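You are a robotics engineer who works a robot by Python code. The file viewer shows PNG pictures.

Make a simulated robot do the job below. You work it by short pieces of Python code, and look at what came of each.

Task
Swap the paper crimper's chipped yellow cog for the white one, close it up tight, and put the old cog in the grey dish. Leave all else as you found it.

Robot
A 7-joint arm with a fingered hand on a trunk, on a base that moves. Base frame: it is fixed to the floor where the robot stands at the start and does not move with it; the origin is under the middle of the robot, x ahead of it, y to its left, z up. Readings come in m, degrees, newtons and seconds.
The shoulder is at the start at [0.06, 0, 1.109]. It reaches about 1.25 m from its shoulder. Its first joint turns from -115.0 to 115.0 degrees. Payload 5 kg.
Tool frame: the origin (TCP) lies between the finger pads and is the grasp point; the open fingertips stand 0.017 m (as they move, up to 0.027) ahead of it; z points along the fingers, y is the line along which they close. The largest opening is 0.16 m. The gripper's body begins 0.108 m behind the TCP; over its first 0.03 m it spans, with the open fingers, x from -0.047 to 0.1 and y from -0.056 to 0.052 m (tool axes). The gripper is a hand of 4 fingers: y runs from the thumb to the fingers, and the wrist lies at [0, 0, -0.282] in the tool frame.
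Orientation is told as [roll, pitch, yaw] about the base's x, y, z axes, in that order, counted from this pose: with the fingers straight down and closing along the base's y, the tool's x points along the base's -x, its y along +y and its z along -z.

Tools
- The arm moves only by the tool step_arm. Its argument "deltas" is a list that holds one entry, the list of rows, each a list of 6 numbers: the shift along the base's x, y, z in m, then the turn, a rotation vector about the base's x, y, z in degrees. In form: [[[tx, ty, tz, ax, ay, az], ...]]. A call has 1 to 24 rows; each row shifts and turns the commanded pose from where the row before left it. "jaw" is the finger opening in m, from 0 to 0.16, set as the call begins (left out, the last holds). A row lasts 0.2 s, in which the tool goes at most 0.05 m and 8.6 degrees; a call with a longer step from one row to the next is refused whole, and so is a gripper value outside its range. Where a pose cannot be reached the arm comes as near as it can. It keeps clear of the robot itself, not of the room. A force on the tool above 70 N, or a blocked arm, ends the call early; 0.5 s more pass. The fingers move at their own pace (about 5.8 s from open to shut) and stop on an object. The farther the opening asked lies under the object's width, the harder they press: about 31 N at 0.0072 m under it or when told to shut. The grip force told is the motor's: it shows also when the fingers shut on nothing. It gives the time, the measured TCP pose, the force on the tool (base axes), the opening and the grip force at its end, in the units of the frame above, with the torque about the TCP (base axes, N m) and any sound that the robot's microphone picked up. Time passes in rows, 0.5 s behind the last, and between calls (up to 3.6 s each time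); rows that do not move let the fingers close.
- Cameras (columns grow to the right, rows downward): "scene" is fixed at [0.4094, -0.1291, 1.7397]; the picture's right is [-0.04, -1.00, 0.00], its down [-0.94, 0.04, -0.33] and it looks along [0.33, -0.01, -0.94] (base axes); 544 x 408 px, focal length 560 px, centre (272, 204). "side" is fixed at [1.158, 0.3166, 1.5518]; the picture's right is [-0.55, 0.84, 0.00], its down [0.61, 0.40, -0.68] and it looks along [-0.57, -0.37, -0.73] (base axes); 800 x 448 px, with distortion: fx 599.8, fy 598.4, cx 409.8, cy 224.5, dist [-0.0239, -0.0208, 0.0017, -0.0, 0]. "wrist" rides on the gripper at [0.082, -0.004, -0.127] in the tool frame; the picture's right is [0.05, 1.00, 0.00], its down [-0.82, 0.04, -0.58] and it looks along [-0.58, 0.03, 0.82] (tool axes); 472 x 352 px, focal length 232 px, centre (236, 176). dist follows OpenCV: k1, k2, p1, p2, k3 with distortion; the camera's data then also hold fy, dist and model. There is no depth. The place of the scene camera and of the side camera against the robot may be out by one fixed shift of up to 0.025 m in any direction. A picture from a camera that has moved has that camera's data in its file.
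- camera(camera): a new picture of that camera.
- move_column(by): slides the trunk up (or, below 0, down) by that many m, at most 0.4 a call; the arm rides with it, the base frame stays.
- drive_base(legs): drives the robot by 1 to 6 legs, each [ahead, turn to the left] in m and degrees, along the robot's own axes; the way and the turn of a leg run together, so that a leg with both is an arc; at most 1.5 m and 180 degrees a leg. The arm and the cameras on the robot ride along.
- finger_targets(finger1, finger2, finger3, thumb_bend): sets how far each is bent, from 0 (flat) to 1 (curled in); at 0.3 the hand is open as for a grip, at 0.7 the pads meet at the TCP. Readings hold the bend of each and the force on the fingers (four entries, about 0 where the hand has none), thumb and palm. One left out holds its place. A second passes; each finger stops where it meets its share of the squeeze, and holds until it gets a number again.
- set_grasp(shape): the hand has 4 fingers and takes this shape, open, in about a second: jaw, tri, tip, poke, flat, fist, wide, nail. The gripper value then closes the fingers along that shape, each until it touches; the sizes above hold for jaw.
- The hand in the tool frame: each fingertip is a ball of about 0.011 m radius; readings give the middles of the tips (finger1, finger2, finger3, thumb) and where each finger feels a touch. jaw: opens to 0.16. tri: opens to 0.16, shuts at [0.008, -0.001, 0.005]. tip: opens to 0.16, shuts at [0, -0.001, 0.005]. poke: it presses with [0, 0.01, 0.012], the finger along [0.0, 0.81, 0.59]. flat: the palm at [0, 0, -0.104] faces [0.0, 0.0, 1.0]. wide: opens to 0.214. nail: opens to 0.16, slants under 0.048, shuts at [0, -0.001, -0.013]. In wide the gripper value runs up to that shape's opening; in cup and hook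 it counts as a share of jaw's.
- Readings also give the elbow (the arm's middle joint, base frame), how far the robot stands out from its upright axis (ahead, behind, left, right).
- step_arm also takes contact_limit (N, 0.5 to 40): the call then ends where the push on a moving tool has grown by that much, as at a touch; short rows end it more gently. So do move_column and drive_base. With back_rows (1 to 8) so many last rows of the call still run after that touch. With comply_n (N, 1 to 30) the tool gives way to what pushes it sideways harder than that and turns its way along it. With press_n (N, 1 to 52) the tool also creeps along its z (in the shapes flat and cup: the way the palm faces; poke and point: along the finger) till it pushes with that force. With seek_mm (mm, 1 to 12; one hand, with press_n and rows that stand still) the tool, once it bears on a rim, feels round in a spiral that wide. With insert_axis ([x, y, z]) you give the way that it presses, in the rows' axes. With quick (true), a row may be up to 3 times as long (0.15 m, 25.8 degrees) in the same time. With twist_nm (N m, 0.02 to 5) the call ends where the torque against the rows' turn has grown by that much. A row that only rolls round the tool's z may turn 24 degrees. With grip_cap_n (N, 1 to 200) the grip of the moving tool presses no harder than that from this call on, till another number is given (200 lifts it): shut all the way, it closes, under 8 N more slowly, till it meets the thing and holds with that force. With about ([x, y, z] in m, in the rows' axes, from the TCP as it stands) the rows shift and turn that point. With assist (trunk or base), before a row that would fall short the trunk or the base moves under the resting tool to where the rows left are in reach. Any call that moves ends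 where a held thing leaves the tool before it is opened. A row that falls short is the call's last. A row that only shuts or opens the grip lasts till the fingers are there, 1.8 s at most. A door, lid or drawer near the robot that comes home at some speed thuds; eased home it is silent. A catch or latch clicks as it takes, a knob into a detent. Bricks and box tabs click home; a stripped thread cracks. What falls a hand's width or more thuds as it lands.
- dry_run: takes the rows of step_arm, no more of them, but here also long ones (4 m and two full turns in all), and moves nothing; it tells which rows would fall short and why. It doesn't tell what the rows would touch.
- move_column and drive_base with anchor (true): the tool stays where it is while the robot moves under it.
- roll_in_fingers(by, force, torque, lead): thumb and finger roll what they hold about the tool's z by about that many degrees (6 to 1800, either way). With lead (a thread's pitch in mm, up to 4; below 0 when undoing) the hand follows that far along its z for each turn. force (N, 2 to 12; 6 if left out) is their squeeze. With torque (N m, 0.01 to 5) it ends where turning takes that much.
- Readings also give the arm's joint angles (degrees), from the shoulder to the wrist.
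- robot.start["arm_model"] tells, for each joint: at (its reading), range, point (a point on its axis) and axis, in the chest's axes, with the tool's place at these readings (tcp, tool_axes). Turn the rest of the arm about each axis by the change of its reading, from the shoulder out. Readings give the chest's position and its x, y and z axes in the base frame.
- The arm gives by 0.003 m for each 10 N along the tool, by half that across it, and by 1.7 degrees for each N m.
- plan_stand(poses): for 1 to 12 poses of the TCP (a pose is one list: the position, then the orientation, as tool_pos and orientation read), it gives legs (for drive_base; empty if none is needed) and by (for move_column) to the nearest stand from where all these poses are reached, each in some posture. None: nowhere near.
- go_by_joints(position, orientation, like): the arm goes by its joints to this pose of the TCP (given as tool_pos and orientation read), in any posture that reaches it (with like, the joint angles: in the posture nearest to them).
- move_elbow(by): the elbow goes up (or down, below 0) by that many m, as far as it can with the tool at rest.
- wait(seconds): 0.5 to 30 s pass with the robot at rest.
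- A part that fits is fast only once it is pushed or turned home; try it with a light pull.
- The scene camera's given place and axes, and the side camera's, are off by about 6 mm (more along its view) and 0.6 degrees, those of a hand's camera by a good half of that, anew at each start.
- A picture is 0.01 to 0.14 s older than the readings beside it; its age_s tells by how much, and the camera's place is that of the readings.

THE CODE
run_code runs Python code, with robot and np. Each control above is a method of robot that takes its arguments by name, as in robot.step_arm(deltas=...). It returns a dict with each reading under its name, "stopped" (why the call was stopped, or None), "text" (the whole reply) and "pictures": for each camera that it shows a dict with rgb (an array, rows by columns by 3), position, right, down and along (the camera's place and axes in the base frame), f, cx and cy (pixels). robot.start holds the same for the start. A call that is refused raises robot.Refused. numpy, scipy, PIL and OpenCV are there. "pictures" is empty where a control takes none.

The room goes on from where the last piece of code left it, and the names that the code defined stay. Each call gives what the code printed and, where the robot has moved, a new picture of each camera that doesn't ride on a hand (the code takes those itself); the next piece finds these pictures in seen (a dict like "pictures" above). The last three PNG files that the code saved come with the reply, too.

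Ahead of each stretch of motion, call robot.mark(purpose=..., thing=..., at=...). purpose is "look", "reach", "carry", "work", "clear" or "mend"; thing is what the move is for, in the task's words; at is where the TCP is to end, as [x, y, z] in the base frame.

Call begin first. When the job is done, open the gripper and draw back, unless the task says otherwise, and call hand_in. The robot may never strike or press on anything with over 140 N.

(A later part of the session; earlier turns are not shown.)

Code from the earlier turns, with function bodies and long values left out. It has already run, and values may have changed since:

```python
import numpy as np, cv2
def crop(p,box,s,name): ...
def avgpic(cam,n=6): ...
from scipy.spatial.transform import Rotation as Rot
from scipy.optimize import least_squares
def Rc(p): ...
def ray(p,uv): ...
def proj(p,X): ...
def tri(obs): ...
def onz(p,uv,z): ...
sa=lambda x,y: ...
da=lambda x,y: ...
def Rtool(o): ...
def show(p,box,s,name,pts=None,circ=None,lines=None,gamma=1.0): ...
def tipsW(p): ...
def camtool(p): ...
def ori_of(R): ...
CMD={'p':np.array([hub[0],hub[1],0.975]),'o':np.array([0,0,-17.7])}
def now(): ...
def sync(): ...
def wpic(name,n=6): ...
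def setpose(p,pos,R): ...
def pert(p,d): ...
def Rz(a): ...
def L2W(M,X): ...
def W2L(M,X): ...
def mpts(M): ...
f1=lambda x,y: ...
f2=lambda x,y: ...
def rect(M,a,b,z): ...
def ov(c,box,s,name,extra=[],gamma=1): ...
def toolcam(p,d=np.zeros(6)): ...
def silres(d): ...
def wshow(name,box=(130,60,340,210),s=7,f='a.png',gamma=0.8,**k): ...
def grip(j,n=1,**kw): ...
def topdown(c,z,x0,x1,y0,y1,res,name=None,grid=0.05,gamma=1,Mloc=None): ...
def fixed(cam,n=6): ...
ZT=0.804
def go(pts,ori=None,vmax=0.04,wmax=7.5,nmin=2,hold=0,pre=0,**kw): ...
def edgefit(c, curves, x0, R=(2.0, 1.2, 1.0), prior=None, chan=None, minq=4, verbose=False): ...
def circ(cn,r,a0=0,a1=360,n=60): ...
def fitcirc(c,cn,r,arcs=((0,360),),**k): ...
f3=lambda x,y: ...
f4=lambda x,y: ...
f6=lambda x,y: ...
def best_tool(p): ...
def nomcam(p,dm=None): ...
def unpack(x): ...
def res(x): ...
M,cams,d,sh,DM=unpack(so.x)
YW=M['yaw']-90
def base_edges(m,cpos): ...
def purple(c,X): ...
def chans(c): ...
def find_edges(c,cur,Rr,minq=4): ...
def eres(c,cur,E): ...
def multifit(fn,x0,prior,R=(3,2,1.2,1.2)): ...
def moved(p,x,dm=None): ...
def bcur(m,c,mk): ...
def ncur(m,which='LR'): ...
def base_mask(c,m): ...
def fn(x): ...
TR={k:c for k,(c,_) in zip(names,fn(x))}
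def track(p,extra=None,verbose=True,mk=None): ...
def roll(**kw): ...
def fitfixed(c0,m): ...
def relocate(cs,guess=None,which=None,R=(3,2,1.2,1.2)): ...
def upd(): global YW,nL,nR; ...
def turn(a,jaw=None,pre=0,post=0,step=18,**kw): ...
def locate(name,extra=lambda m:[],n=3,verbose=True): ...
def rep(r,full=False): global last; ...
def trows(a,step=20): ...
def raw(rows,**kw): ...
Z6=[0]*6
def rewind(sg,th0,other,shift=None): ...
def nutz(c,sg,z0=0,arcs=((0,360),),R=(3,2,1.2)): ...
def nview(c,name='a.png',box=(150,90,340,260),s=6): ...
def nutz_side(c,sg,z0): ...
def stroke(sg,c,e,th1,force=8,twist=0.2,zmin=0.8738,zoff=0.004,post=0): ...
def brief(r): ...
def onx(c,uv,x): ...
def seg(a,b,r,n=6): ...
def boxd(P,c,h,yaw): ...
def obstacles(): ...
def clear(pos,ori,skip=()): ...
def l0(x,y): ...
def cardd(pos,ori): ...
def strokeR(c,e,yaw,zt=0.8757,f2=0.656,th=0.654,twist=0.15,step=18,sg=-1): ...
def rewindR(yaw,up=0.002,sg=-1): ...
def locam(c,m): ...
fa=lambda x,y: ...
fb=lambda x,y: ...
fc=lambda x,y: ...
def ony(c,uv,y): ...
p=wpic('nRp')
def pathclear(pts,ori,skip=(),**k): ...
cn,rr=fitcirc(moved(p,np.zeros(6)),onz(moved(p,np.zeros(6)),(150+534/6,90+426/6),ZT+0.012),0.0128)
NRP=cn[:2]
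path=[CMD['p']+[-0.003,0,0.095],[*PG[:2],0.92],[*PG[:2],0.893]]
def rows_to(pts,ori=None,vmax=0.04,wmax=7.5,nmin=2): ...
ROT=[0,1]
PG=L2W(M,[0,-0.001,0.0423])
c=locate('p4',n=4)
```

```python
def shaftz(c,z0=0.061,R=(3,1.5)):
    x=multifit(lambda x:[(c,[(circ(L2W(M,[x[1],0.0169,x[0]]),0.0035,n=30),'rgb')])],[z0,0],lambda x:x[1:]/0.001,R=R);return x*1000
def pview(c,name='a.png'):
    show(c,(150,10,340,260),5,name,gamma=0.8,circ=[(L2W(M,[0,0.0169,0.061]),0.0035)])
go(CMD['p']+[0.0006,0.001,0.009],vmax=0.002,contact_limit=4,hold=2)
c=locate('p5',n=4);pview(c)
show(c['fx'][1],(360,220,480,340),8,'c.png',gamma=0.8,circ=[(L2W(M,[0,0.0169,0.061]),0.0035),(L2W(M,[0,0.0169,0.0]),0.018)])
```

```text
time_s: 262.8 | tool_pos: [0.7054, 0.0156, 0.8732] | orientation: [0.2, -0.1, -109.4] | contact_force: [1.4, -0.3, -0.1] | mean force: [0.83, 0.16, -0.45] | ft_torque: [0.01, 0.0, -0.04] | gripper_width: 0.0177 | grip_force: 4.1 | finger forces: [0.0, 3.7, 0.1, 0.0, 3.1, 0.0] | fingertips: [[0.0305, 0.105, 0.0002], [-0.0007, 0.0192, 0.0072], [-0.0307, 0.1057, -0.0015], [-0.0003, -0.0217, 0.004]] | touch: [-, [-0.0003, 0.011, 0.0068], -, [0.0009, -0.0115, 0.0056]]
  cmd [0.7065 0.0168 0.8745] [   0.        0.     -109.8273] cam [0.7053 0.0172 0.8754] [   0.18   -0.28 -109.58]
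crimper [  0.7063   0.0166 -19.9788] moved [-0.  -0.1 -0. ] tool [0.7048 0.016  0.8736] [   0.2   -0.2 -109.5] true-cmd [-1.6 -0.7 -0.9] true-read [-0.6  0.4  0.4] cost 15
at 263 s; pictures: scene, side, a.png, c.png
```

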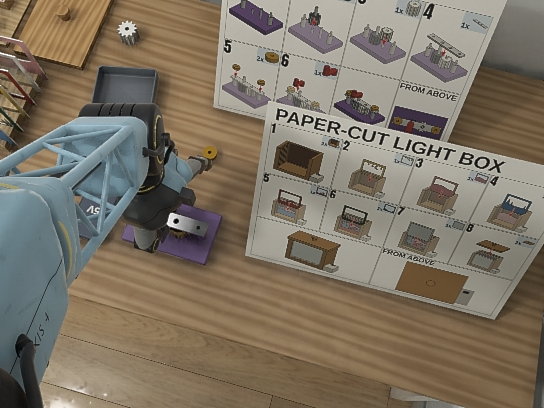

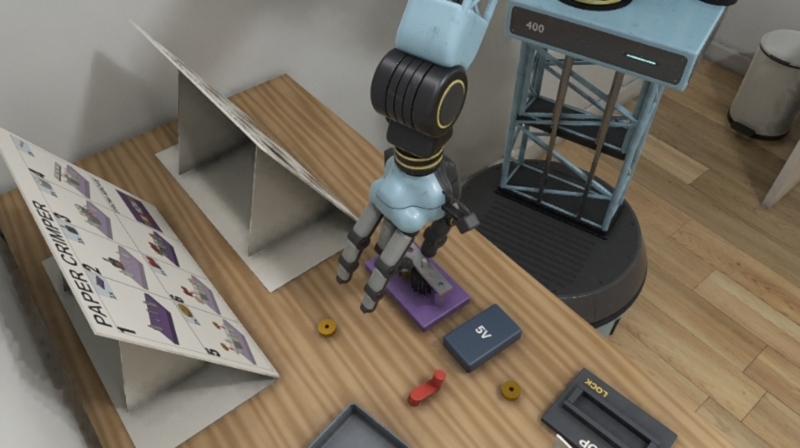

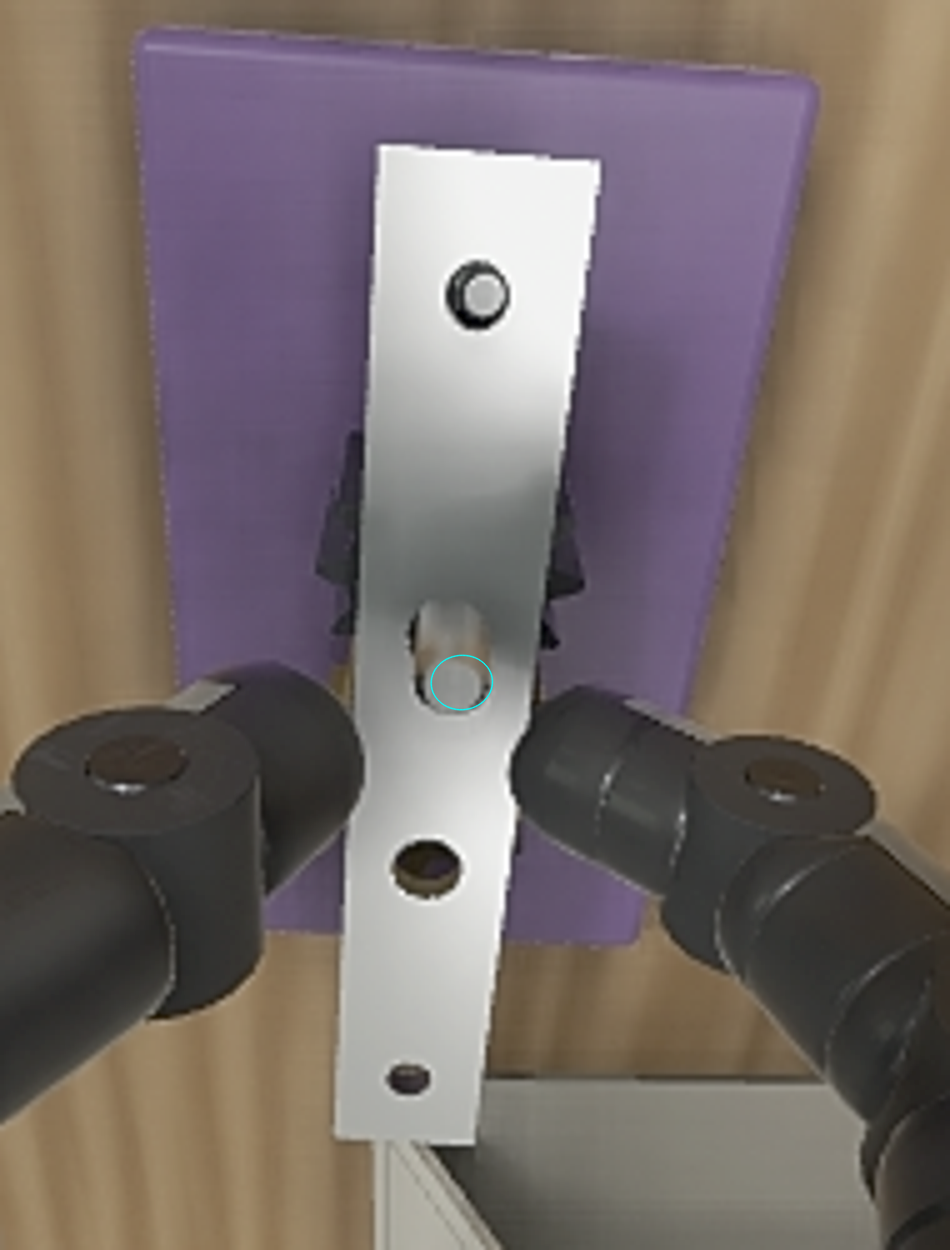

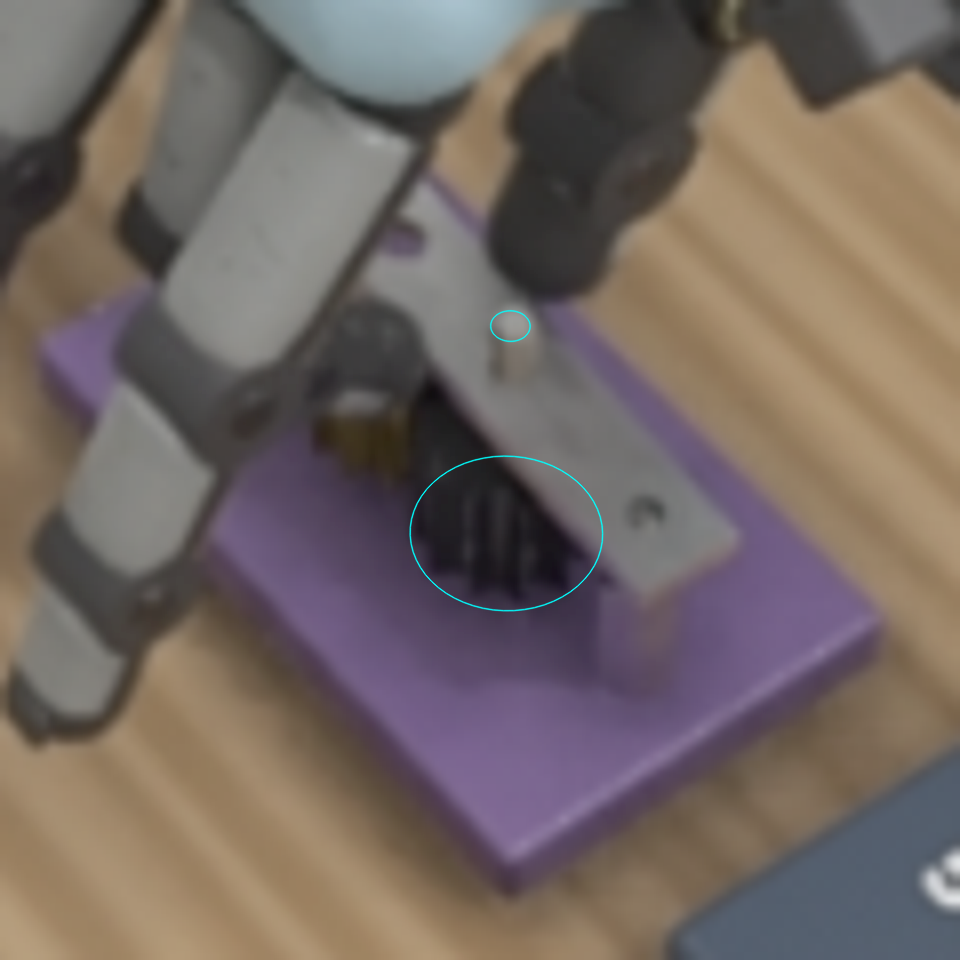

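```python
def plate_edges(X,Rp,holes=(0.0552,-0.017,-0.0552),gap=0.016):
    a,b=0.0111,0.0684;f=lambda P:np.array(P)@Rp.T+X;out=[]
    for sx in (1,-1):
        for y0,y1 in ((gap,b-0.001),(-b+0.001,-gap-0.006)): out.append(f(np.linspace([sx*a,y0,0],[sx*a,y1,0],25)))
    for sy in (1,-1): out.append(f(np.linspace([-a+0.001,sy*b,0],[a-0.001,sy*b,0],16)))
    for h in holes: out.append(f(circ([0,h,0],0.0036 if abs(h)>0.03 else 0.005,n=24)))
    return out
def plateR(x): return Rz(x[5])@Rot.from_euler('xy',x[3:5],degrees=True).as_matrix()
def fitplate(c,x0,corners=None,m=None,**k):
    # pose in the crimper's axes: x,y,z of the top's middle, tilt about X, about Y, turn (deg)
    cl=locam(c,m or M);x0=np.array(x0,float);pr=lambda x:(x-x0)/np.r_[[0.003]*3,8,2,5]
    x=x0
    if corners is not None:
        P=np.array([[-0.0111,0.0684,0],[0.0111,0.0684,0],[0.0111,-0.0684,0],[-0.0111,-0.0684,0]])
        x=least_squares(lambda x:np.r_[((proj(cl,P@plateR(x).T+x[:3])-corners)/0.4).ravel(),pr(x)],x0,x_scale='jac').x
    x=multifit(lambda x:[(cl,[(e,'rgb') for e in plate_edges(x[:3],plateR(x),**k)])],x,pr,R=(1.5,1.2,1.0) if corners is not None else (4,3,2,1.2,1.0))
    print('plate',(x[:3]*1000).round(2),x[3:].round(2),'sd',(multifit.sd*[1e3,1e3,1e3,1,1,1]).round(2),'cost',round(multifit.cost,1),'tcp',(W2L(m or M,c['T'])*1000).round(1))
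    return x
fp=lambda l:np.array([(150+x/5,10+y/5) for x,y in l])
x3=fitplate(TR['p3'],[0,0,0.0368,0,0,0]);x4=fitplate(TR['p4'],[0,0,0.041,0,0,0])
xp=fitplate(c,[0,0,0.05,-5,0,0],fp([(377,143),(603,159),(475,1143),(336,1137)]))
show(locam(c,M),(150,10,340,260),5,'a.png',lines=plate_edges(xp[:3],plateR(xp)))
```

```text
plate [-0.77 -0.44 37.25] [0.28 0.72 0.08] sd [0.04 0.08 0.25 0.2  1.01 0.05] cost 14.1 tcp [-0.9 -0.8 41.5]
plate [-0.62 -0.72 40.78] [ 0.12 -0.71  0.13] sd [0.04 0.08 0.26 0.21 1.01 0.05] cost 17.6 tcp [-0.2 -1.8 46.2]
plate [-1.59 -0.18 50.71] [-4.97 -0.85 -0.7 ] sd [0.04 0.07 0.25 0.24 1.04 0.1 ] cost 19.4 tcp [-1.2 -1.  56.1]
at 263 s; pictures: a.png
```

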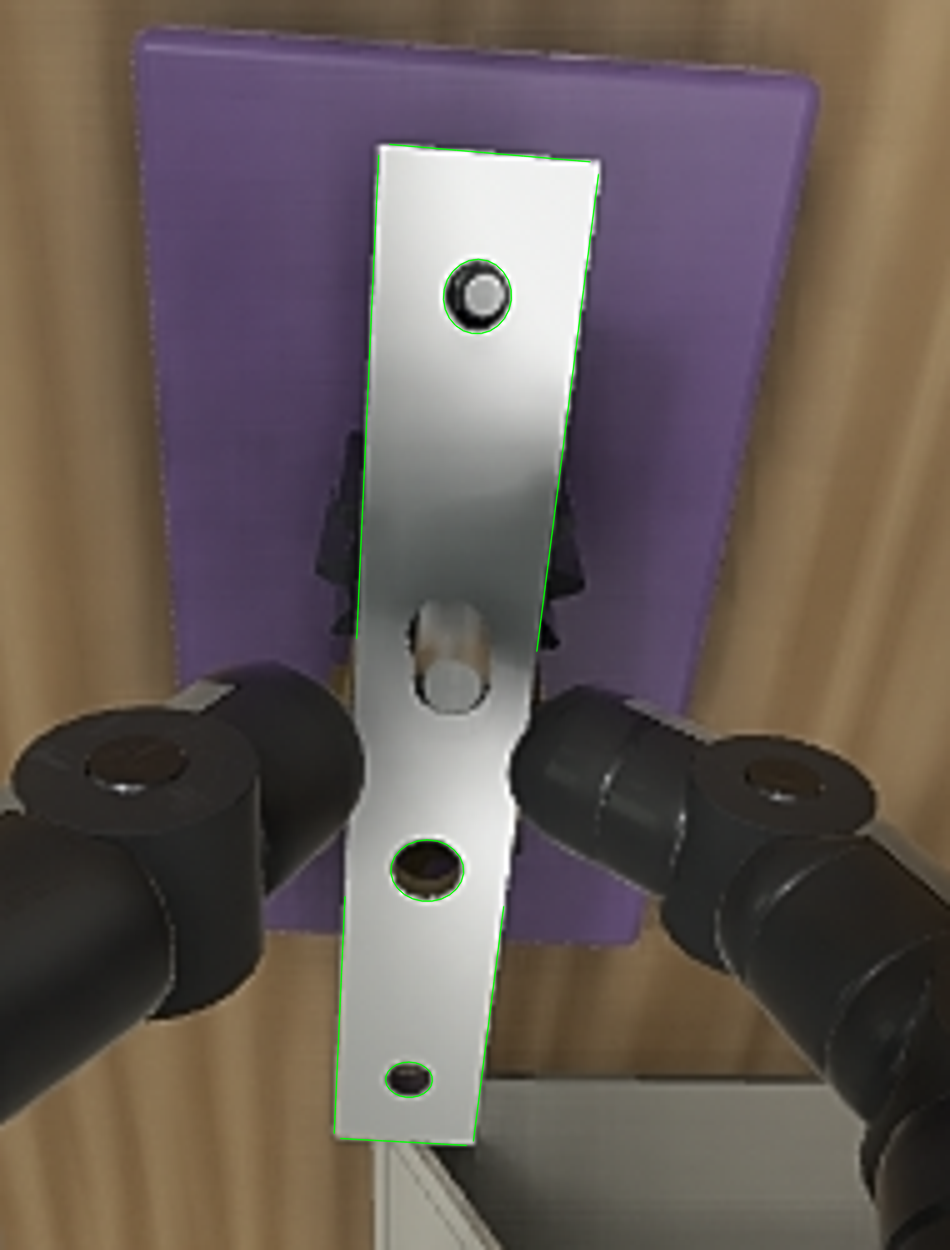

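```python
def Lv(v): return Rz(M['yaw'])@np.array(v,float)
def rotori(o,rv): return ori_of(Rot.from_rotvec(rv,degrees=True).as_matrix()@Rtool(o))
CMD['p']=c['T'].copy()
go([CMD['p']+Lv([0.0016,0.0002,0.0003]),CMD['p']+Lv([0.0016,0.0002,0.007])],rotori(CMD['o'],Lv([4,0,0.4])),vmax=0.0018,contact_limit=4,hold=2)
c=locate('p6',n=4);pview(c);xp=fitplate(c,xp+[0.0016,0,0.007,4,0,0.4])
show(c['fx'][1],(360,220,480,340),8,'c.png',gamma=0.8,circ=[(L2W(M,[0,0.0169,0.061]),0.0035),(L2W(M,[0,0.0169,0.0]),0.018)])
```

```text
time_s: 264.8 | tool_pos: [0.7069, 0.0155, 0.8801] | orientation: [-0.1, 3.8, -109.4] | contact_force: [0.4, 1.2, 0.5] | mean force: [-0.25, -0.2, -0.89] | ft_torque: [-0.03, 0.0, -0.03] | gripper_width: 0.0177 | grip_force: 4.2 | finger forces: [0.0, 3.6, 0.0, 0.0, 3.4, 0.1] | fingertips: [[0.0305, 0.105, 0.0002], [-0.0007, 0.0192, 0.0072], [-0.0307, 0.1057, -0.0015], [-0.0003, -0.0217, 0.004]] | touch: [-, [-0.0006, 0.0112, 0.0071], -, [0.0005, -0.0104, 0.0061]]
  cmd [0.7064 0.0157 0.8806] [   0.0246    3.9999 -109.4263] cam [0.7073 0.0164 0.8828] [  -0.06    3.59 -109.32]
crimper [  0.7063   0.0168 -20.0053] moved [ 0.   0.2 -0. ] tool [0.7071 0.016  0.8807] [  -0.1    3.7 -109.4] true-cmd [0.7 0.3 0.1] true-read [0.2 0.5 0.6] cost 14
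plate [ 0.49  0.33 57.89] [ 3.34 -1.32 -0.11] sd [0.04 0.07 0.26 0.21 1.02 0.07] cost 16.0 tcp [ 1.  -0.6 63.3]
at 265 s; pictures: scene, side, a.png, c.png
```

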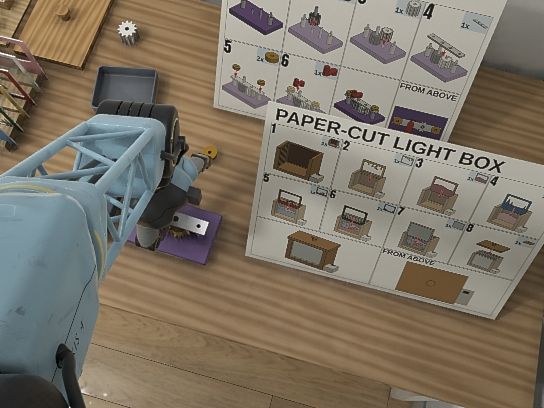

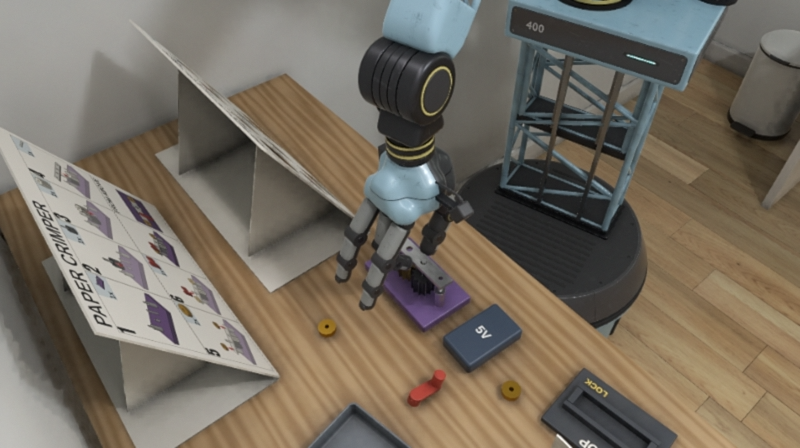

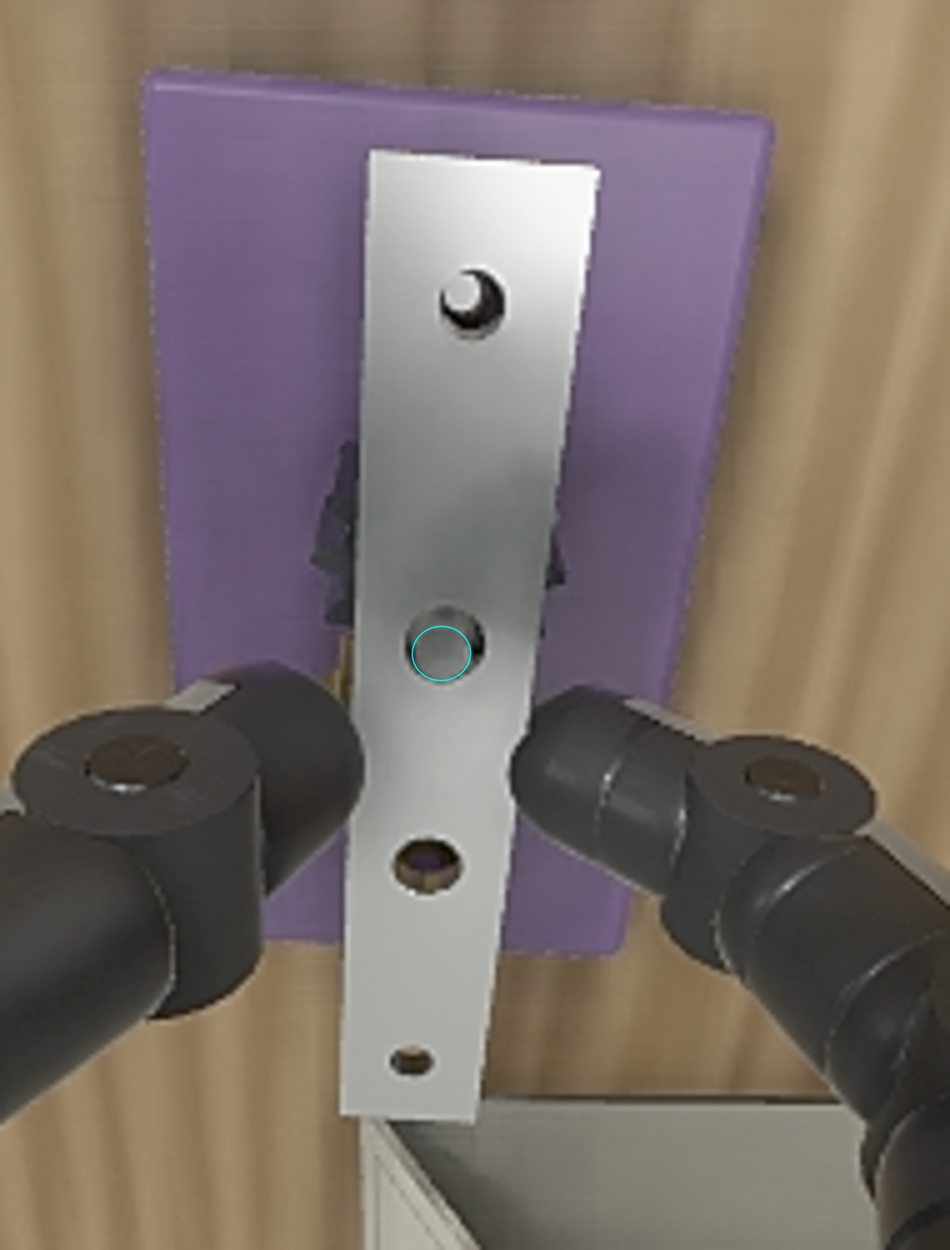

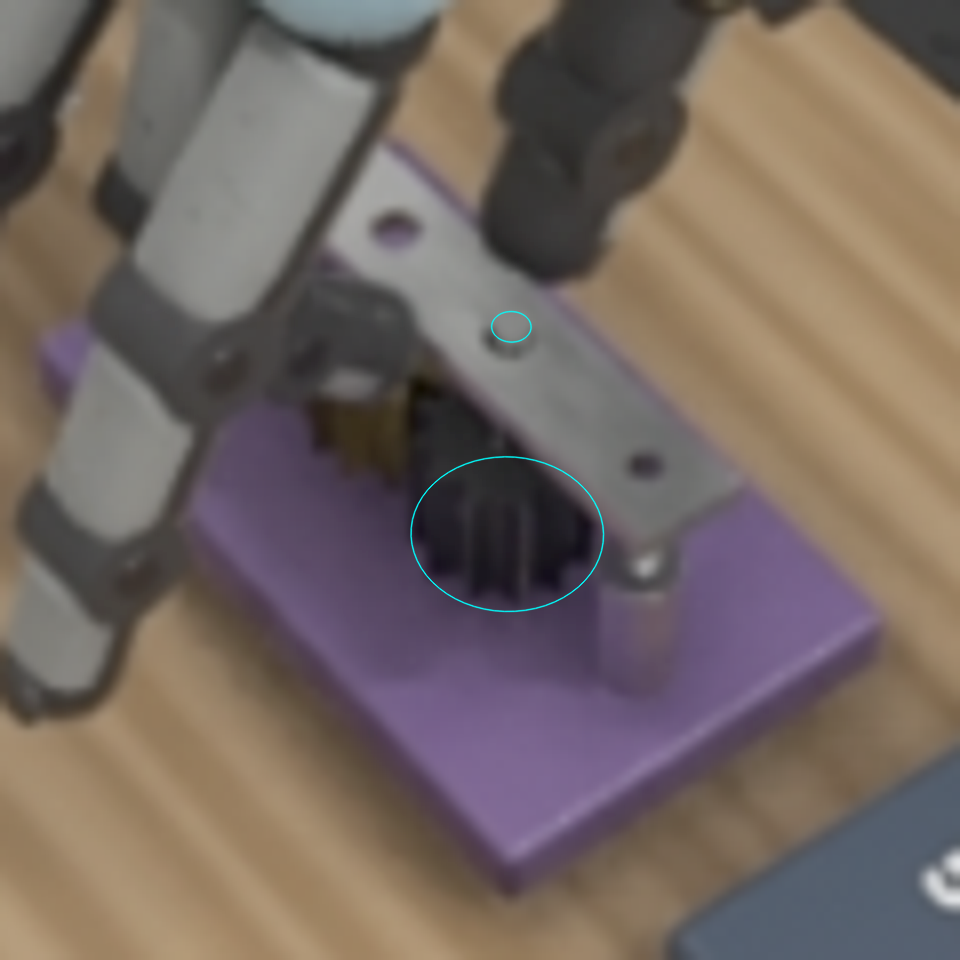

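```python
CMD['p']=c['T'].copy()
go(CMD['p']+Lv([-0.0003,0,0.016]),[0,0,YW],vmax=0.003,contact_limit=4)
c=locate('p7',n=3);xp=fitplate(c,xp+[0,0,0.016,-3.5,0,0],holes=(0.0552,0.017,-0.017,-0.0552));pview(c)
assert xp[2]>0.068 and abs(xp[3])<4
PR=L2W(M,[0.1,W2L(M,[*NRP,0])[1],0]);PR[2]=0.8272
robot.mark(purpose='carry',thing='bridge plate',at=list(PR))
ROT=[0.05,0.75];path=[CMD['p']+[0,0,0.012],[*PR[:2],0.905],PR+[0,0,0.008]]
assert pathclear(path,[0,0,M['yaw']],skip=('works','shaft'))>5
go(path,[0,0,M['yaw']],vmax=0.02,wmax=7,hold=1);ROT=[0,1]
c=locate('p8',n=3);show(c,(100,0,400,300),4,'b.png',gamma=0.8)
```

```text
time_s: 266.8 | tool_pos: [0.7064, 0.0159, 0.8968] | orientation: [0.0, 0.0, -110.0] | contact_force: [0.0, -0.2, -0.7] | ft_torque: [-0.01, -0.01, -0.02] | gripper_width: 0.0177 | grip_force: 4.6 | finger forces: [0.0, 3.5, 0.1, 0.0, 3.4, 0.0] | fingertips: [[0.0305, 0.105, 0.0002], [-0.0007, 0.0192, 0.0072], [-0.0307, 0.1057, -0.0015], [-0.0003, -0.0217, 0.004]] | touch: [-, [-0.0001, 0.0117, 0.0069], -, [-0.0001, -0.011, 0.0056]]
  cmd [0.7068 0.0161 0.8967] [   0.        0.     -110.0053] cam [0.7081 0.0166 0.8982] [   0.11   -0.09 -109.91]
crimper [  0.7063   0.0167 -19.9117] moved [-0.  -0.1  0.1] tool [0.707  0.0155 0.8971] [   0.1   -0.  -110. ] true-cmd [ 0.2 -0.5  0.4] true-read [ 0.6 -0.4  0.3] cost 17
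plate [ 0.58 -0.28 74.24] [-0.18 -1.18 -0.7 ] sd [0.04 0.08 0.21 0.18 1.04 0.05] cost 19.0 tcp [ 1.1 -0.9 79.7]
[('base', 64), ('base', 71), ('base', 73), ('base', 73), ('base', 72), ('base', 72), ('base', 72), ('base', 71), ('card1', 70), ('card1', 58), ('card1', 48), ('card1', 41), ('card1', 40), ('card1', 43), ('base', 43), ('base', 35), ('base', 27), ('base', 20), ('base', 16), ('base', 15)]
time_s: 271.3 | tool_pos: [0.7956, -0.0282, 0.8361] | orientation: [-0.2, 0.0, -20.1] | contact_force: [-0.2, -0.9, -1.0] | ft_torque: [-0.03, -0.01, -0.02] | gripper_width: 0.0177 | grip_force: 4.4 | finger forces: [0.0, 3.6, 0.0, 0.1, 3.4, 0.0] | fingertips: [[0.0293, 0.104, -0.0005], [0.0005, 0.0201, 0.0074], [-0.0298, 0.1042, 0.0006], [-0.0003, -0.0217, 0.004]] | touch: [-, [0.0005, 0.0112, 0.0072], -, [-0.0002, -0.0111, 0.0064]]
  cmd [ 0.7962 -0.0286  0.8352] [  0.       0.     -19.9117] cam [ 0.7974 -0.0264  0.8371] [ -0.14   0.   -20.12]
crimper [  0.7062   0.0161 -19.9237] moved [-0.1 -0.6 -0. ] tool [ 0.7964 -0.0284  0.836 ] [ -0.2   0.  -20.1] true-cmd [0.2 0.2 0.8] true-read [ 0.8 -0.2 -0.1] cost 7
at 271 s; pictures: scene, side, a.png, b.png
```

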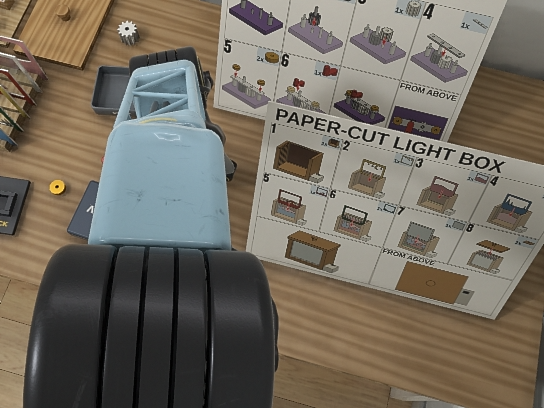

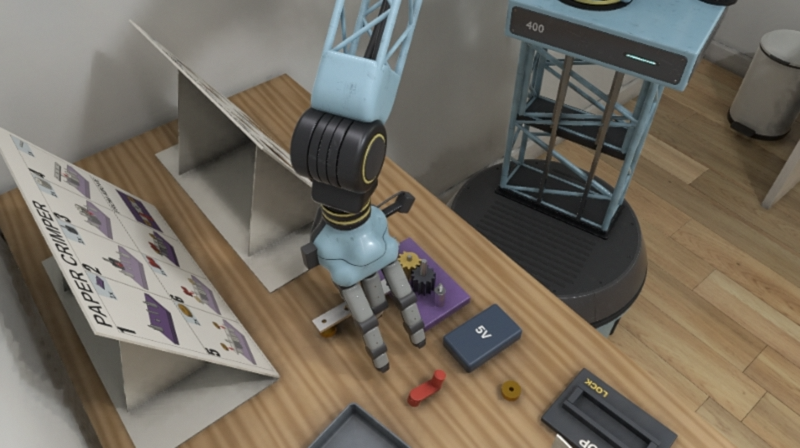

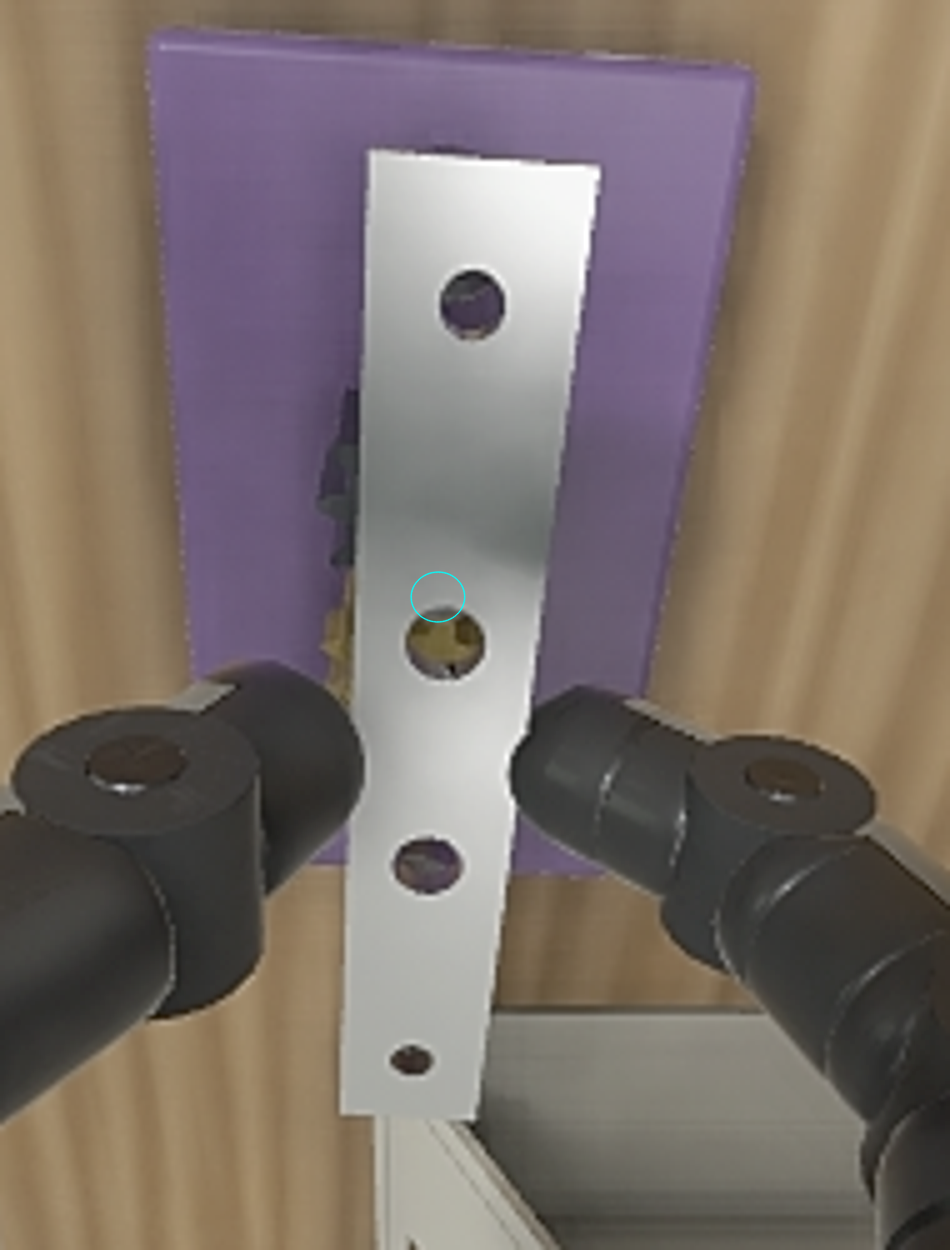

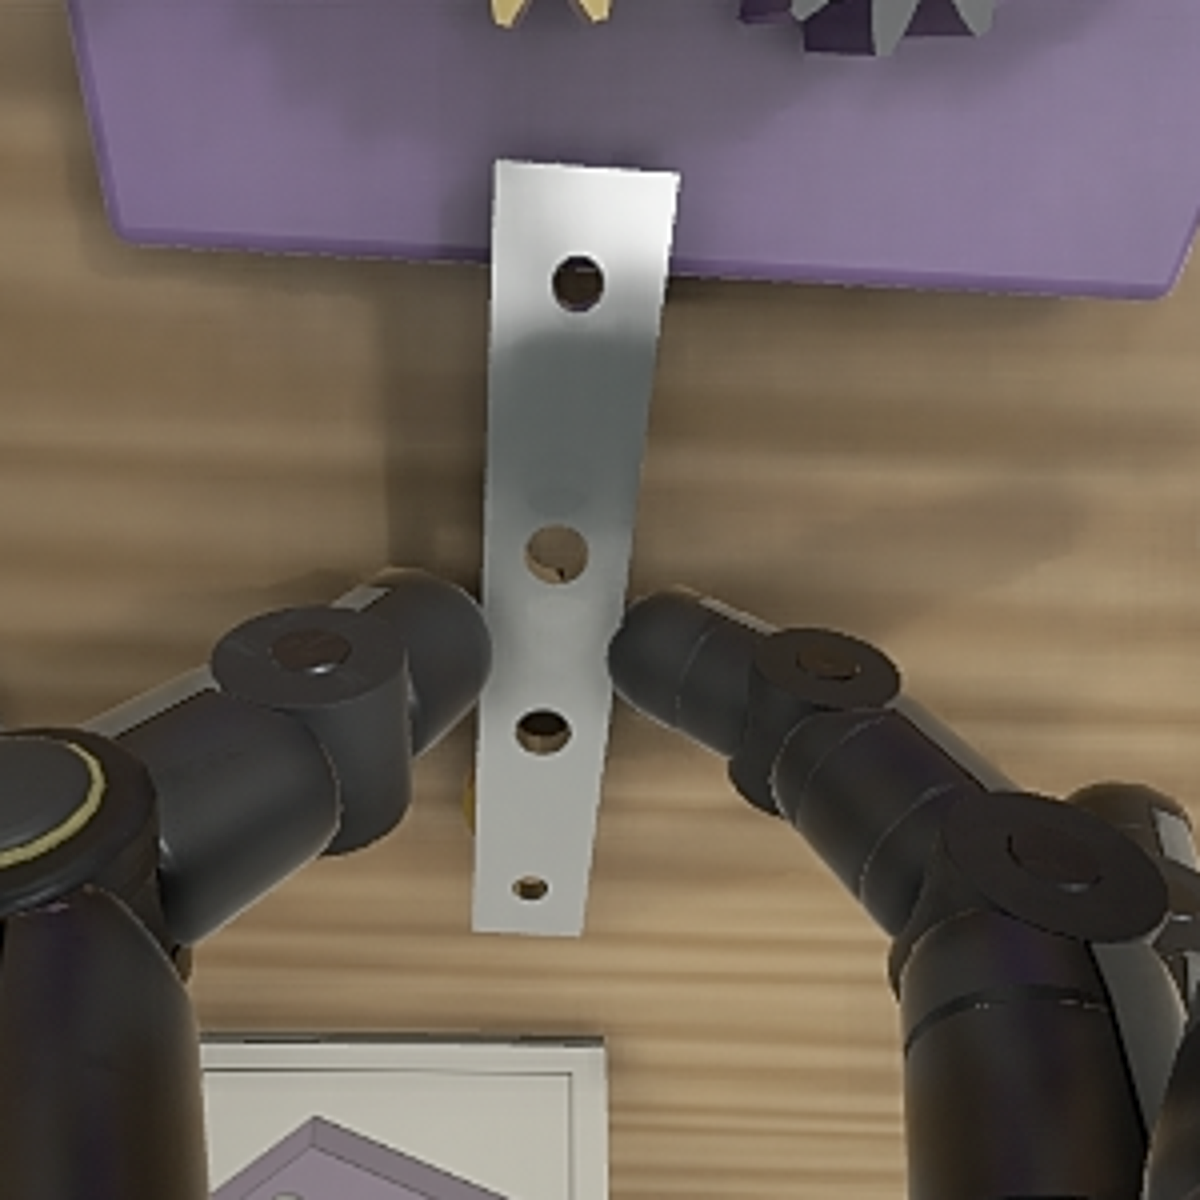

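```python
CMD['p']=c['T'].copy();M['y']=0.0167;M['x']=0.7063
go([*PR[:2],0.8262],vmax=0.002,contact_limit=2,hold=2)
robot.mark(purpose='clear',thing='bridge plate',at=[*PR[:2],0.9])
r=raw([Z6],jaw=0.036)
c=locate('p9',n=3);show(c,(100,0,400,300),4,'b.png',gamma=0.8);CMD['p']=c['T'].copy();M['y']=0.0167;M['x']=0.7063
xrest=fitplate(c,[0.0995,-0.012,0.0045,1,0,90],holes=(0.0552,0.017,-0.017,-0.0552))
YC=L2W(M,[0,-0.0169,0.0305])
robot.mark(purpose='reach',thing='chipped yellow cog',at=list(YC))
ROT=[0.2,0.92];path=[CMD['p']+[0,0,0.085],[*YC[:2],0.915],[*YC[:2],0.898]]
assert pathclear(path,[0,0,YW],skip=('works','shaft'))>5
go(path,[0,0,YW],jaw=0.048,hold=2);ROT=[0,1]
c=locate('y1',n=6);CMD['p']=c['T'].copy();TR['y1']=c
show(c,(170,50,310,200),8,'a.png',gamma=0.7)
topdown(c,0.0305,-0.03,0.03,-0.045,0.045,0.00008,'c.png',grid=0.01,gamma=0.6,Mloc=M)
```

```text
time_s: 273.3 | tool_pos: [0.7958, -0.0293, 0.8257] | orientation: [-0.2, 0.0, -20.1] | contact_force: [-0.3, -0.4, 0.8] | mean force: [-0.05, 0.5, 0.6] | ft_torque: [-0.02, -0.01, 0.0] | gripper_width: 0.0177 | grip_force: 4.2 | finger forces: [0.0, 4.0, 0.0, 0.0, 3.7, 0.1] | fingertips: [[0.0293, 0.104, -0.0005], [0.0005, 0.0201, 0.0074], [-0.0298, 0.1042, 0.0006], [-0.0003, -0.0217, 0.004]] | touch: [-, [0.0001, 0.011, 0.0076], -, [-0.0003, -0.0111, 0.0059]]
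  cmd [ 0.7962 -0.0286  0.8262] [  0.       0.     -19.9117] cam [ 0.7972 -0.0276  0.8272] [ -0.23  -0.06 -20.02]
time_s: 275.0 | tool_pos: [0.7958, -0.0293, 0.8254] | orientation: [-0.2, 0.0, -20.1] | contact_force: [0.5, 0.2, -0.4] | mean force: [0.05, 0.19, 0.25] | ft_torque: [-0.02, -0.04, 0.0] | gripper_width: 0.0369 | grip_force: 0.1 | finger forces: [0.1, 0.0, 0.0, 0.0, 0.0, 0.0] | fingertips: [[0.0303, 0.1218, -0.0118], [0.0, 0.0293, 0.0069], [-0.0306, 0.1214, -0.012], [-0.0007, -0.0315, 0.004]]
crimper [  0.7063   0.0164 -19.9122] moved [ 0.  -0.3  0. ] tool [ 0.7959 -0.029   0.8253] [ -0.2  -0.  -20.1] true-cmd [-0.4 -0.4 -0.9] true-read [ 0.1  0.3 -0.1] cost 6
plate [ 99.16 -12.65   3.03] [ 3.15  0.35 89.28] sd [0.08 0.04 0.22 0.17 1.04 0.07] cost 20.5 tcp [ 99.8 -12.4   7.8]
[('base', 13), ('base', 16), ('base', 22), ('base', 30), ('crank', 43), ('card1', 41), ('card1', 41), ('card1', 44), ('card1', 53), ('card1', 64), ('card1', 71), ('card1', 76), ('base', 78), ('base', 78), ('base', 79), ('card1', 76), ('card1', 70), ('base', 65), ('base', 63)]
time_s: 279.4 | tool_pos: [0.7004, 0.0023, 0.8976] | orientation: [-0.1, -0.1, -110.0] | contact_force: [0.0, -0.7, -0.3] | mean force: [-0.3, 0.56, 0.16] | ft_torque: [0.0, 0.0, 0.01] | gripper_width: 0.0483 | grip_force: 0.1 | finger forces: [0.0, 0.0, 0.1, 0.0, 0.0, 0.1] | fingertips: [[0.0305, 0.124, -0.0151], [0.0, 0.0352, 0.0063], [-0.0295, 0.1244, -0.0152], [-0.0008, -0.0366, 0.0043]]
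  cmd [0.7005 0.0008 0.898 ] [   0.        0.     -109.9122] cam [0.7005 0.003  0.8987] [   0.04   -0.01 -109.96]
crimper [  0.7065   0.0168 -19.976 ] moved [ 0.2  0.1 -0.1] tool [0.6994 0.002  0.8976] [  -0.    -0.1 -110. ] true-cmd [-1.1  1.2 -0.4] true-read [-1.  -0.3  0. ] cost 13
at 279 s; pictures: scene, side, b.png, a.png, c.png
```

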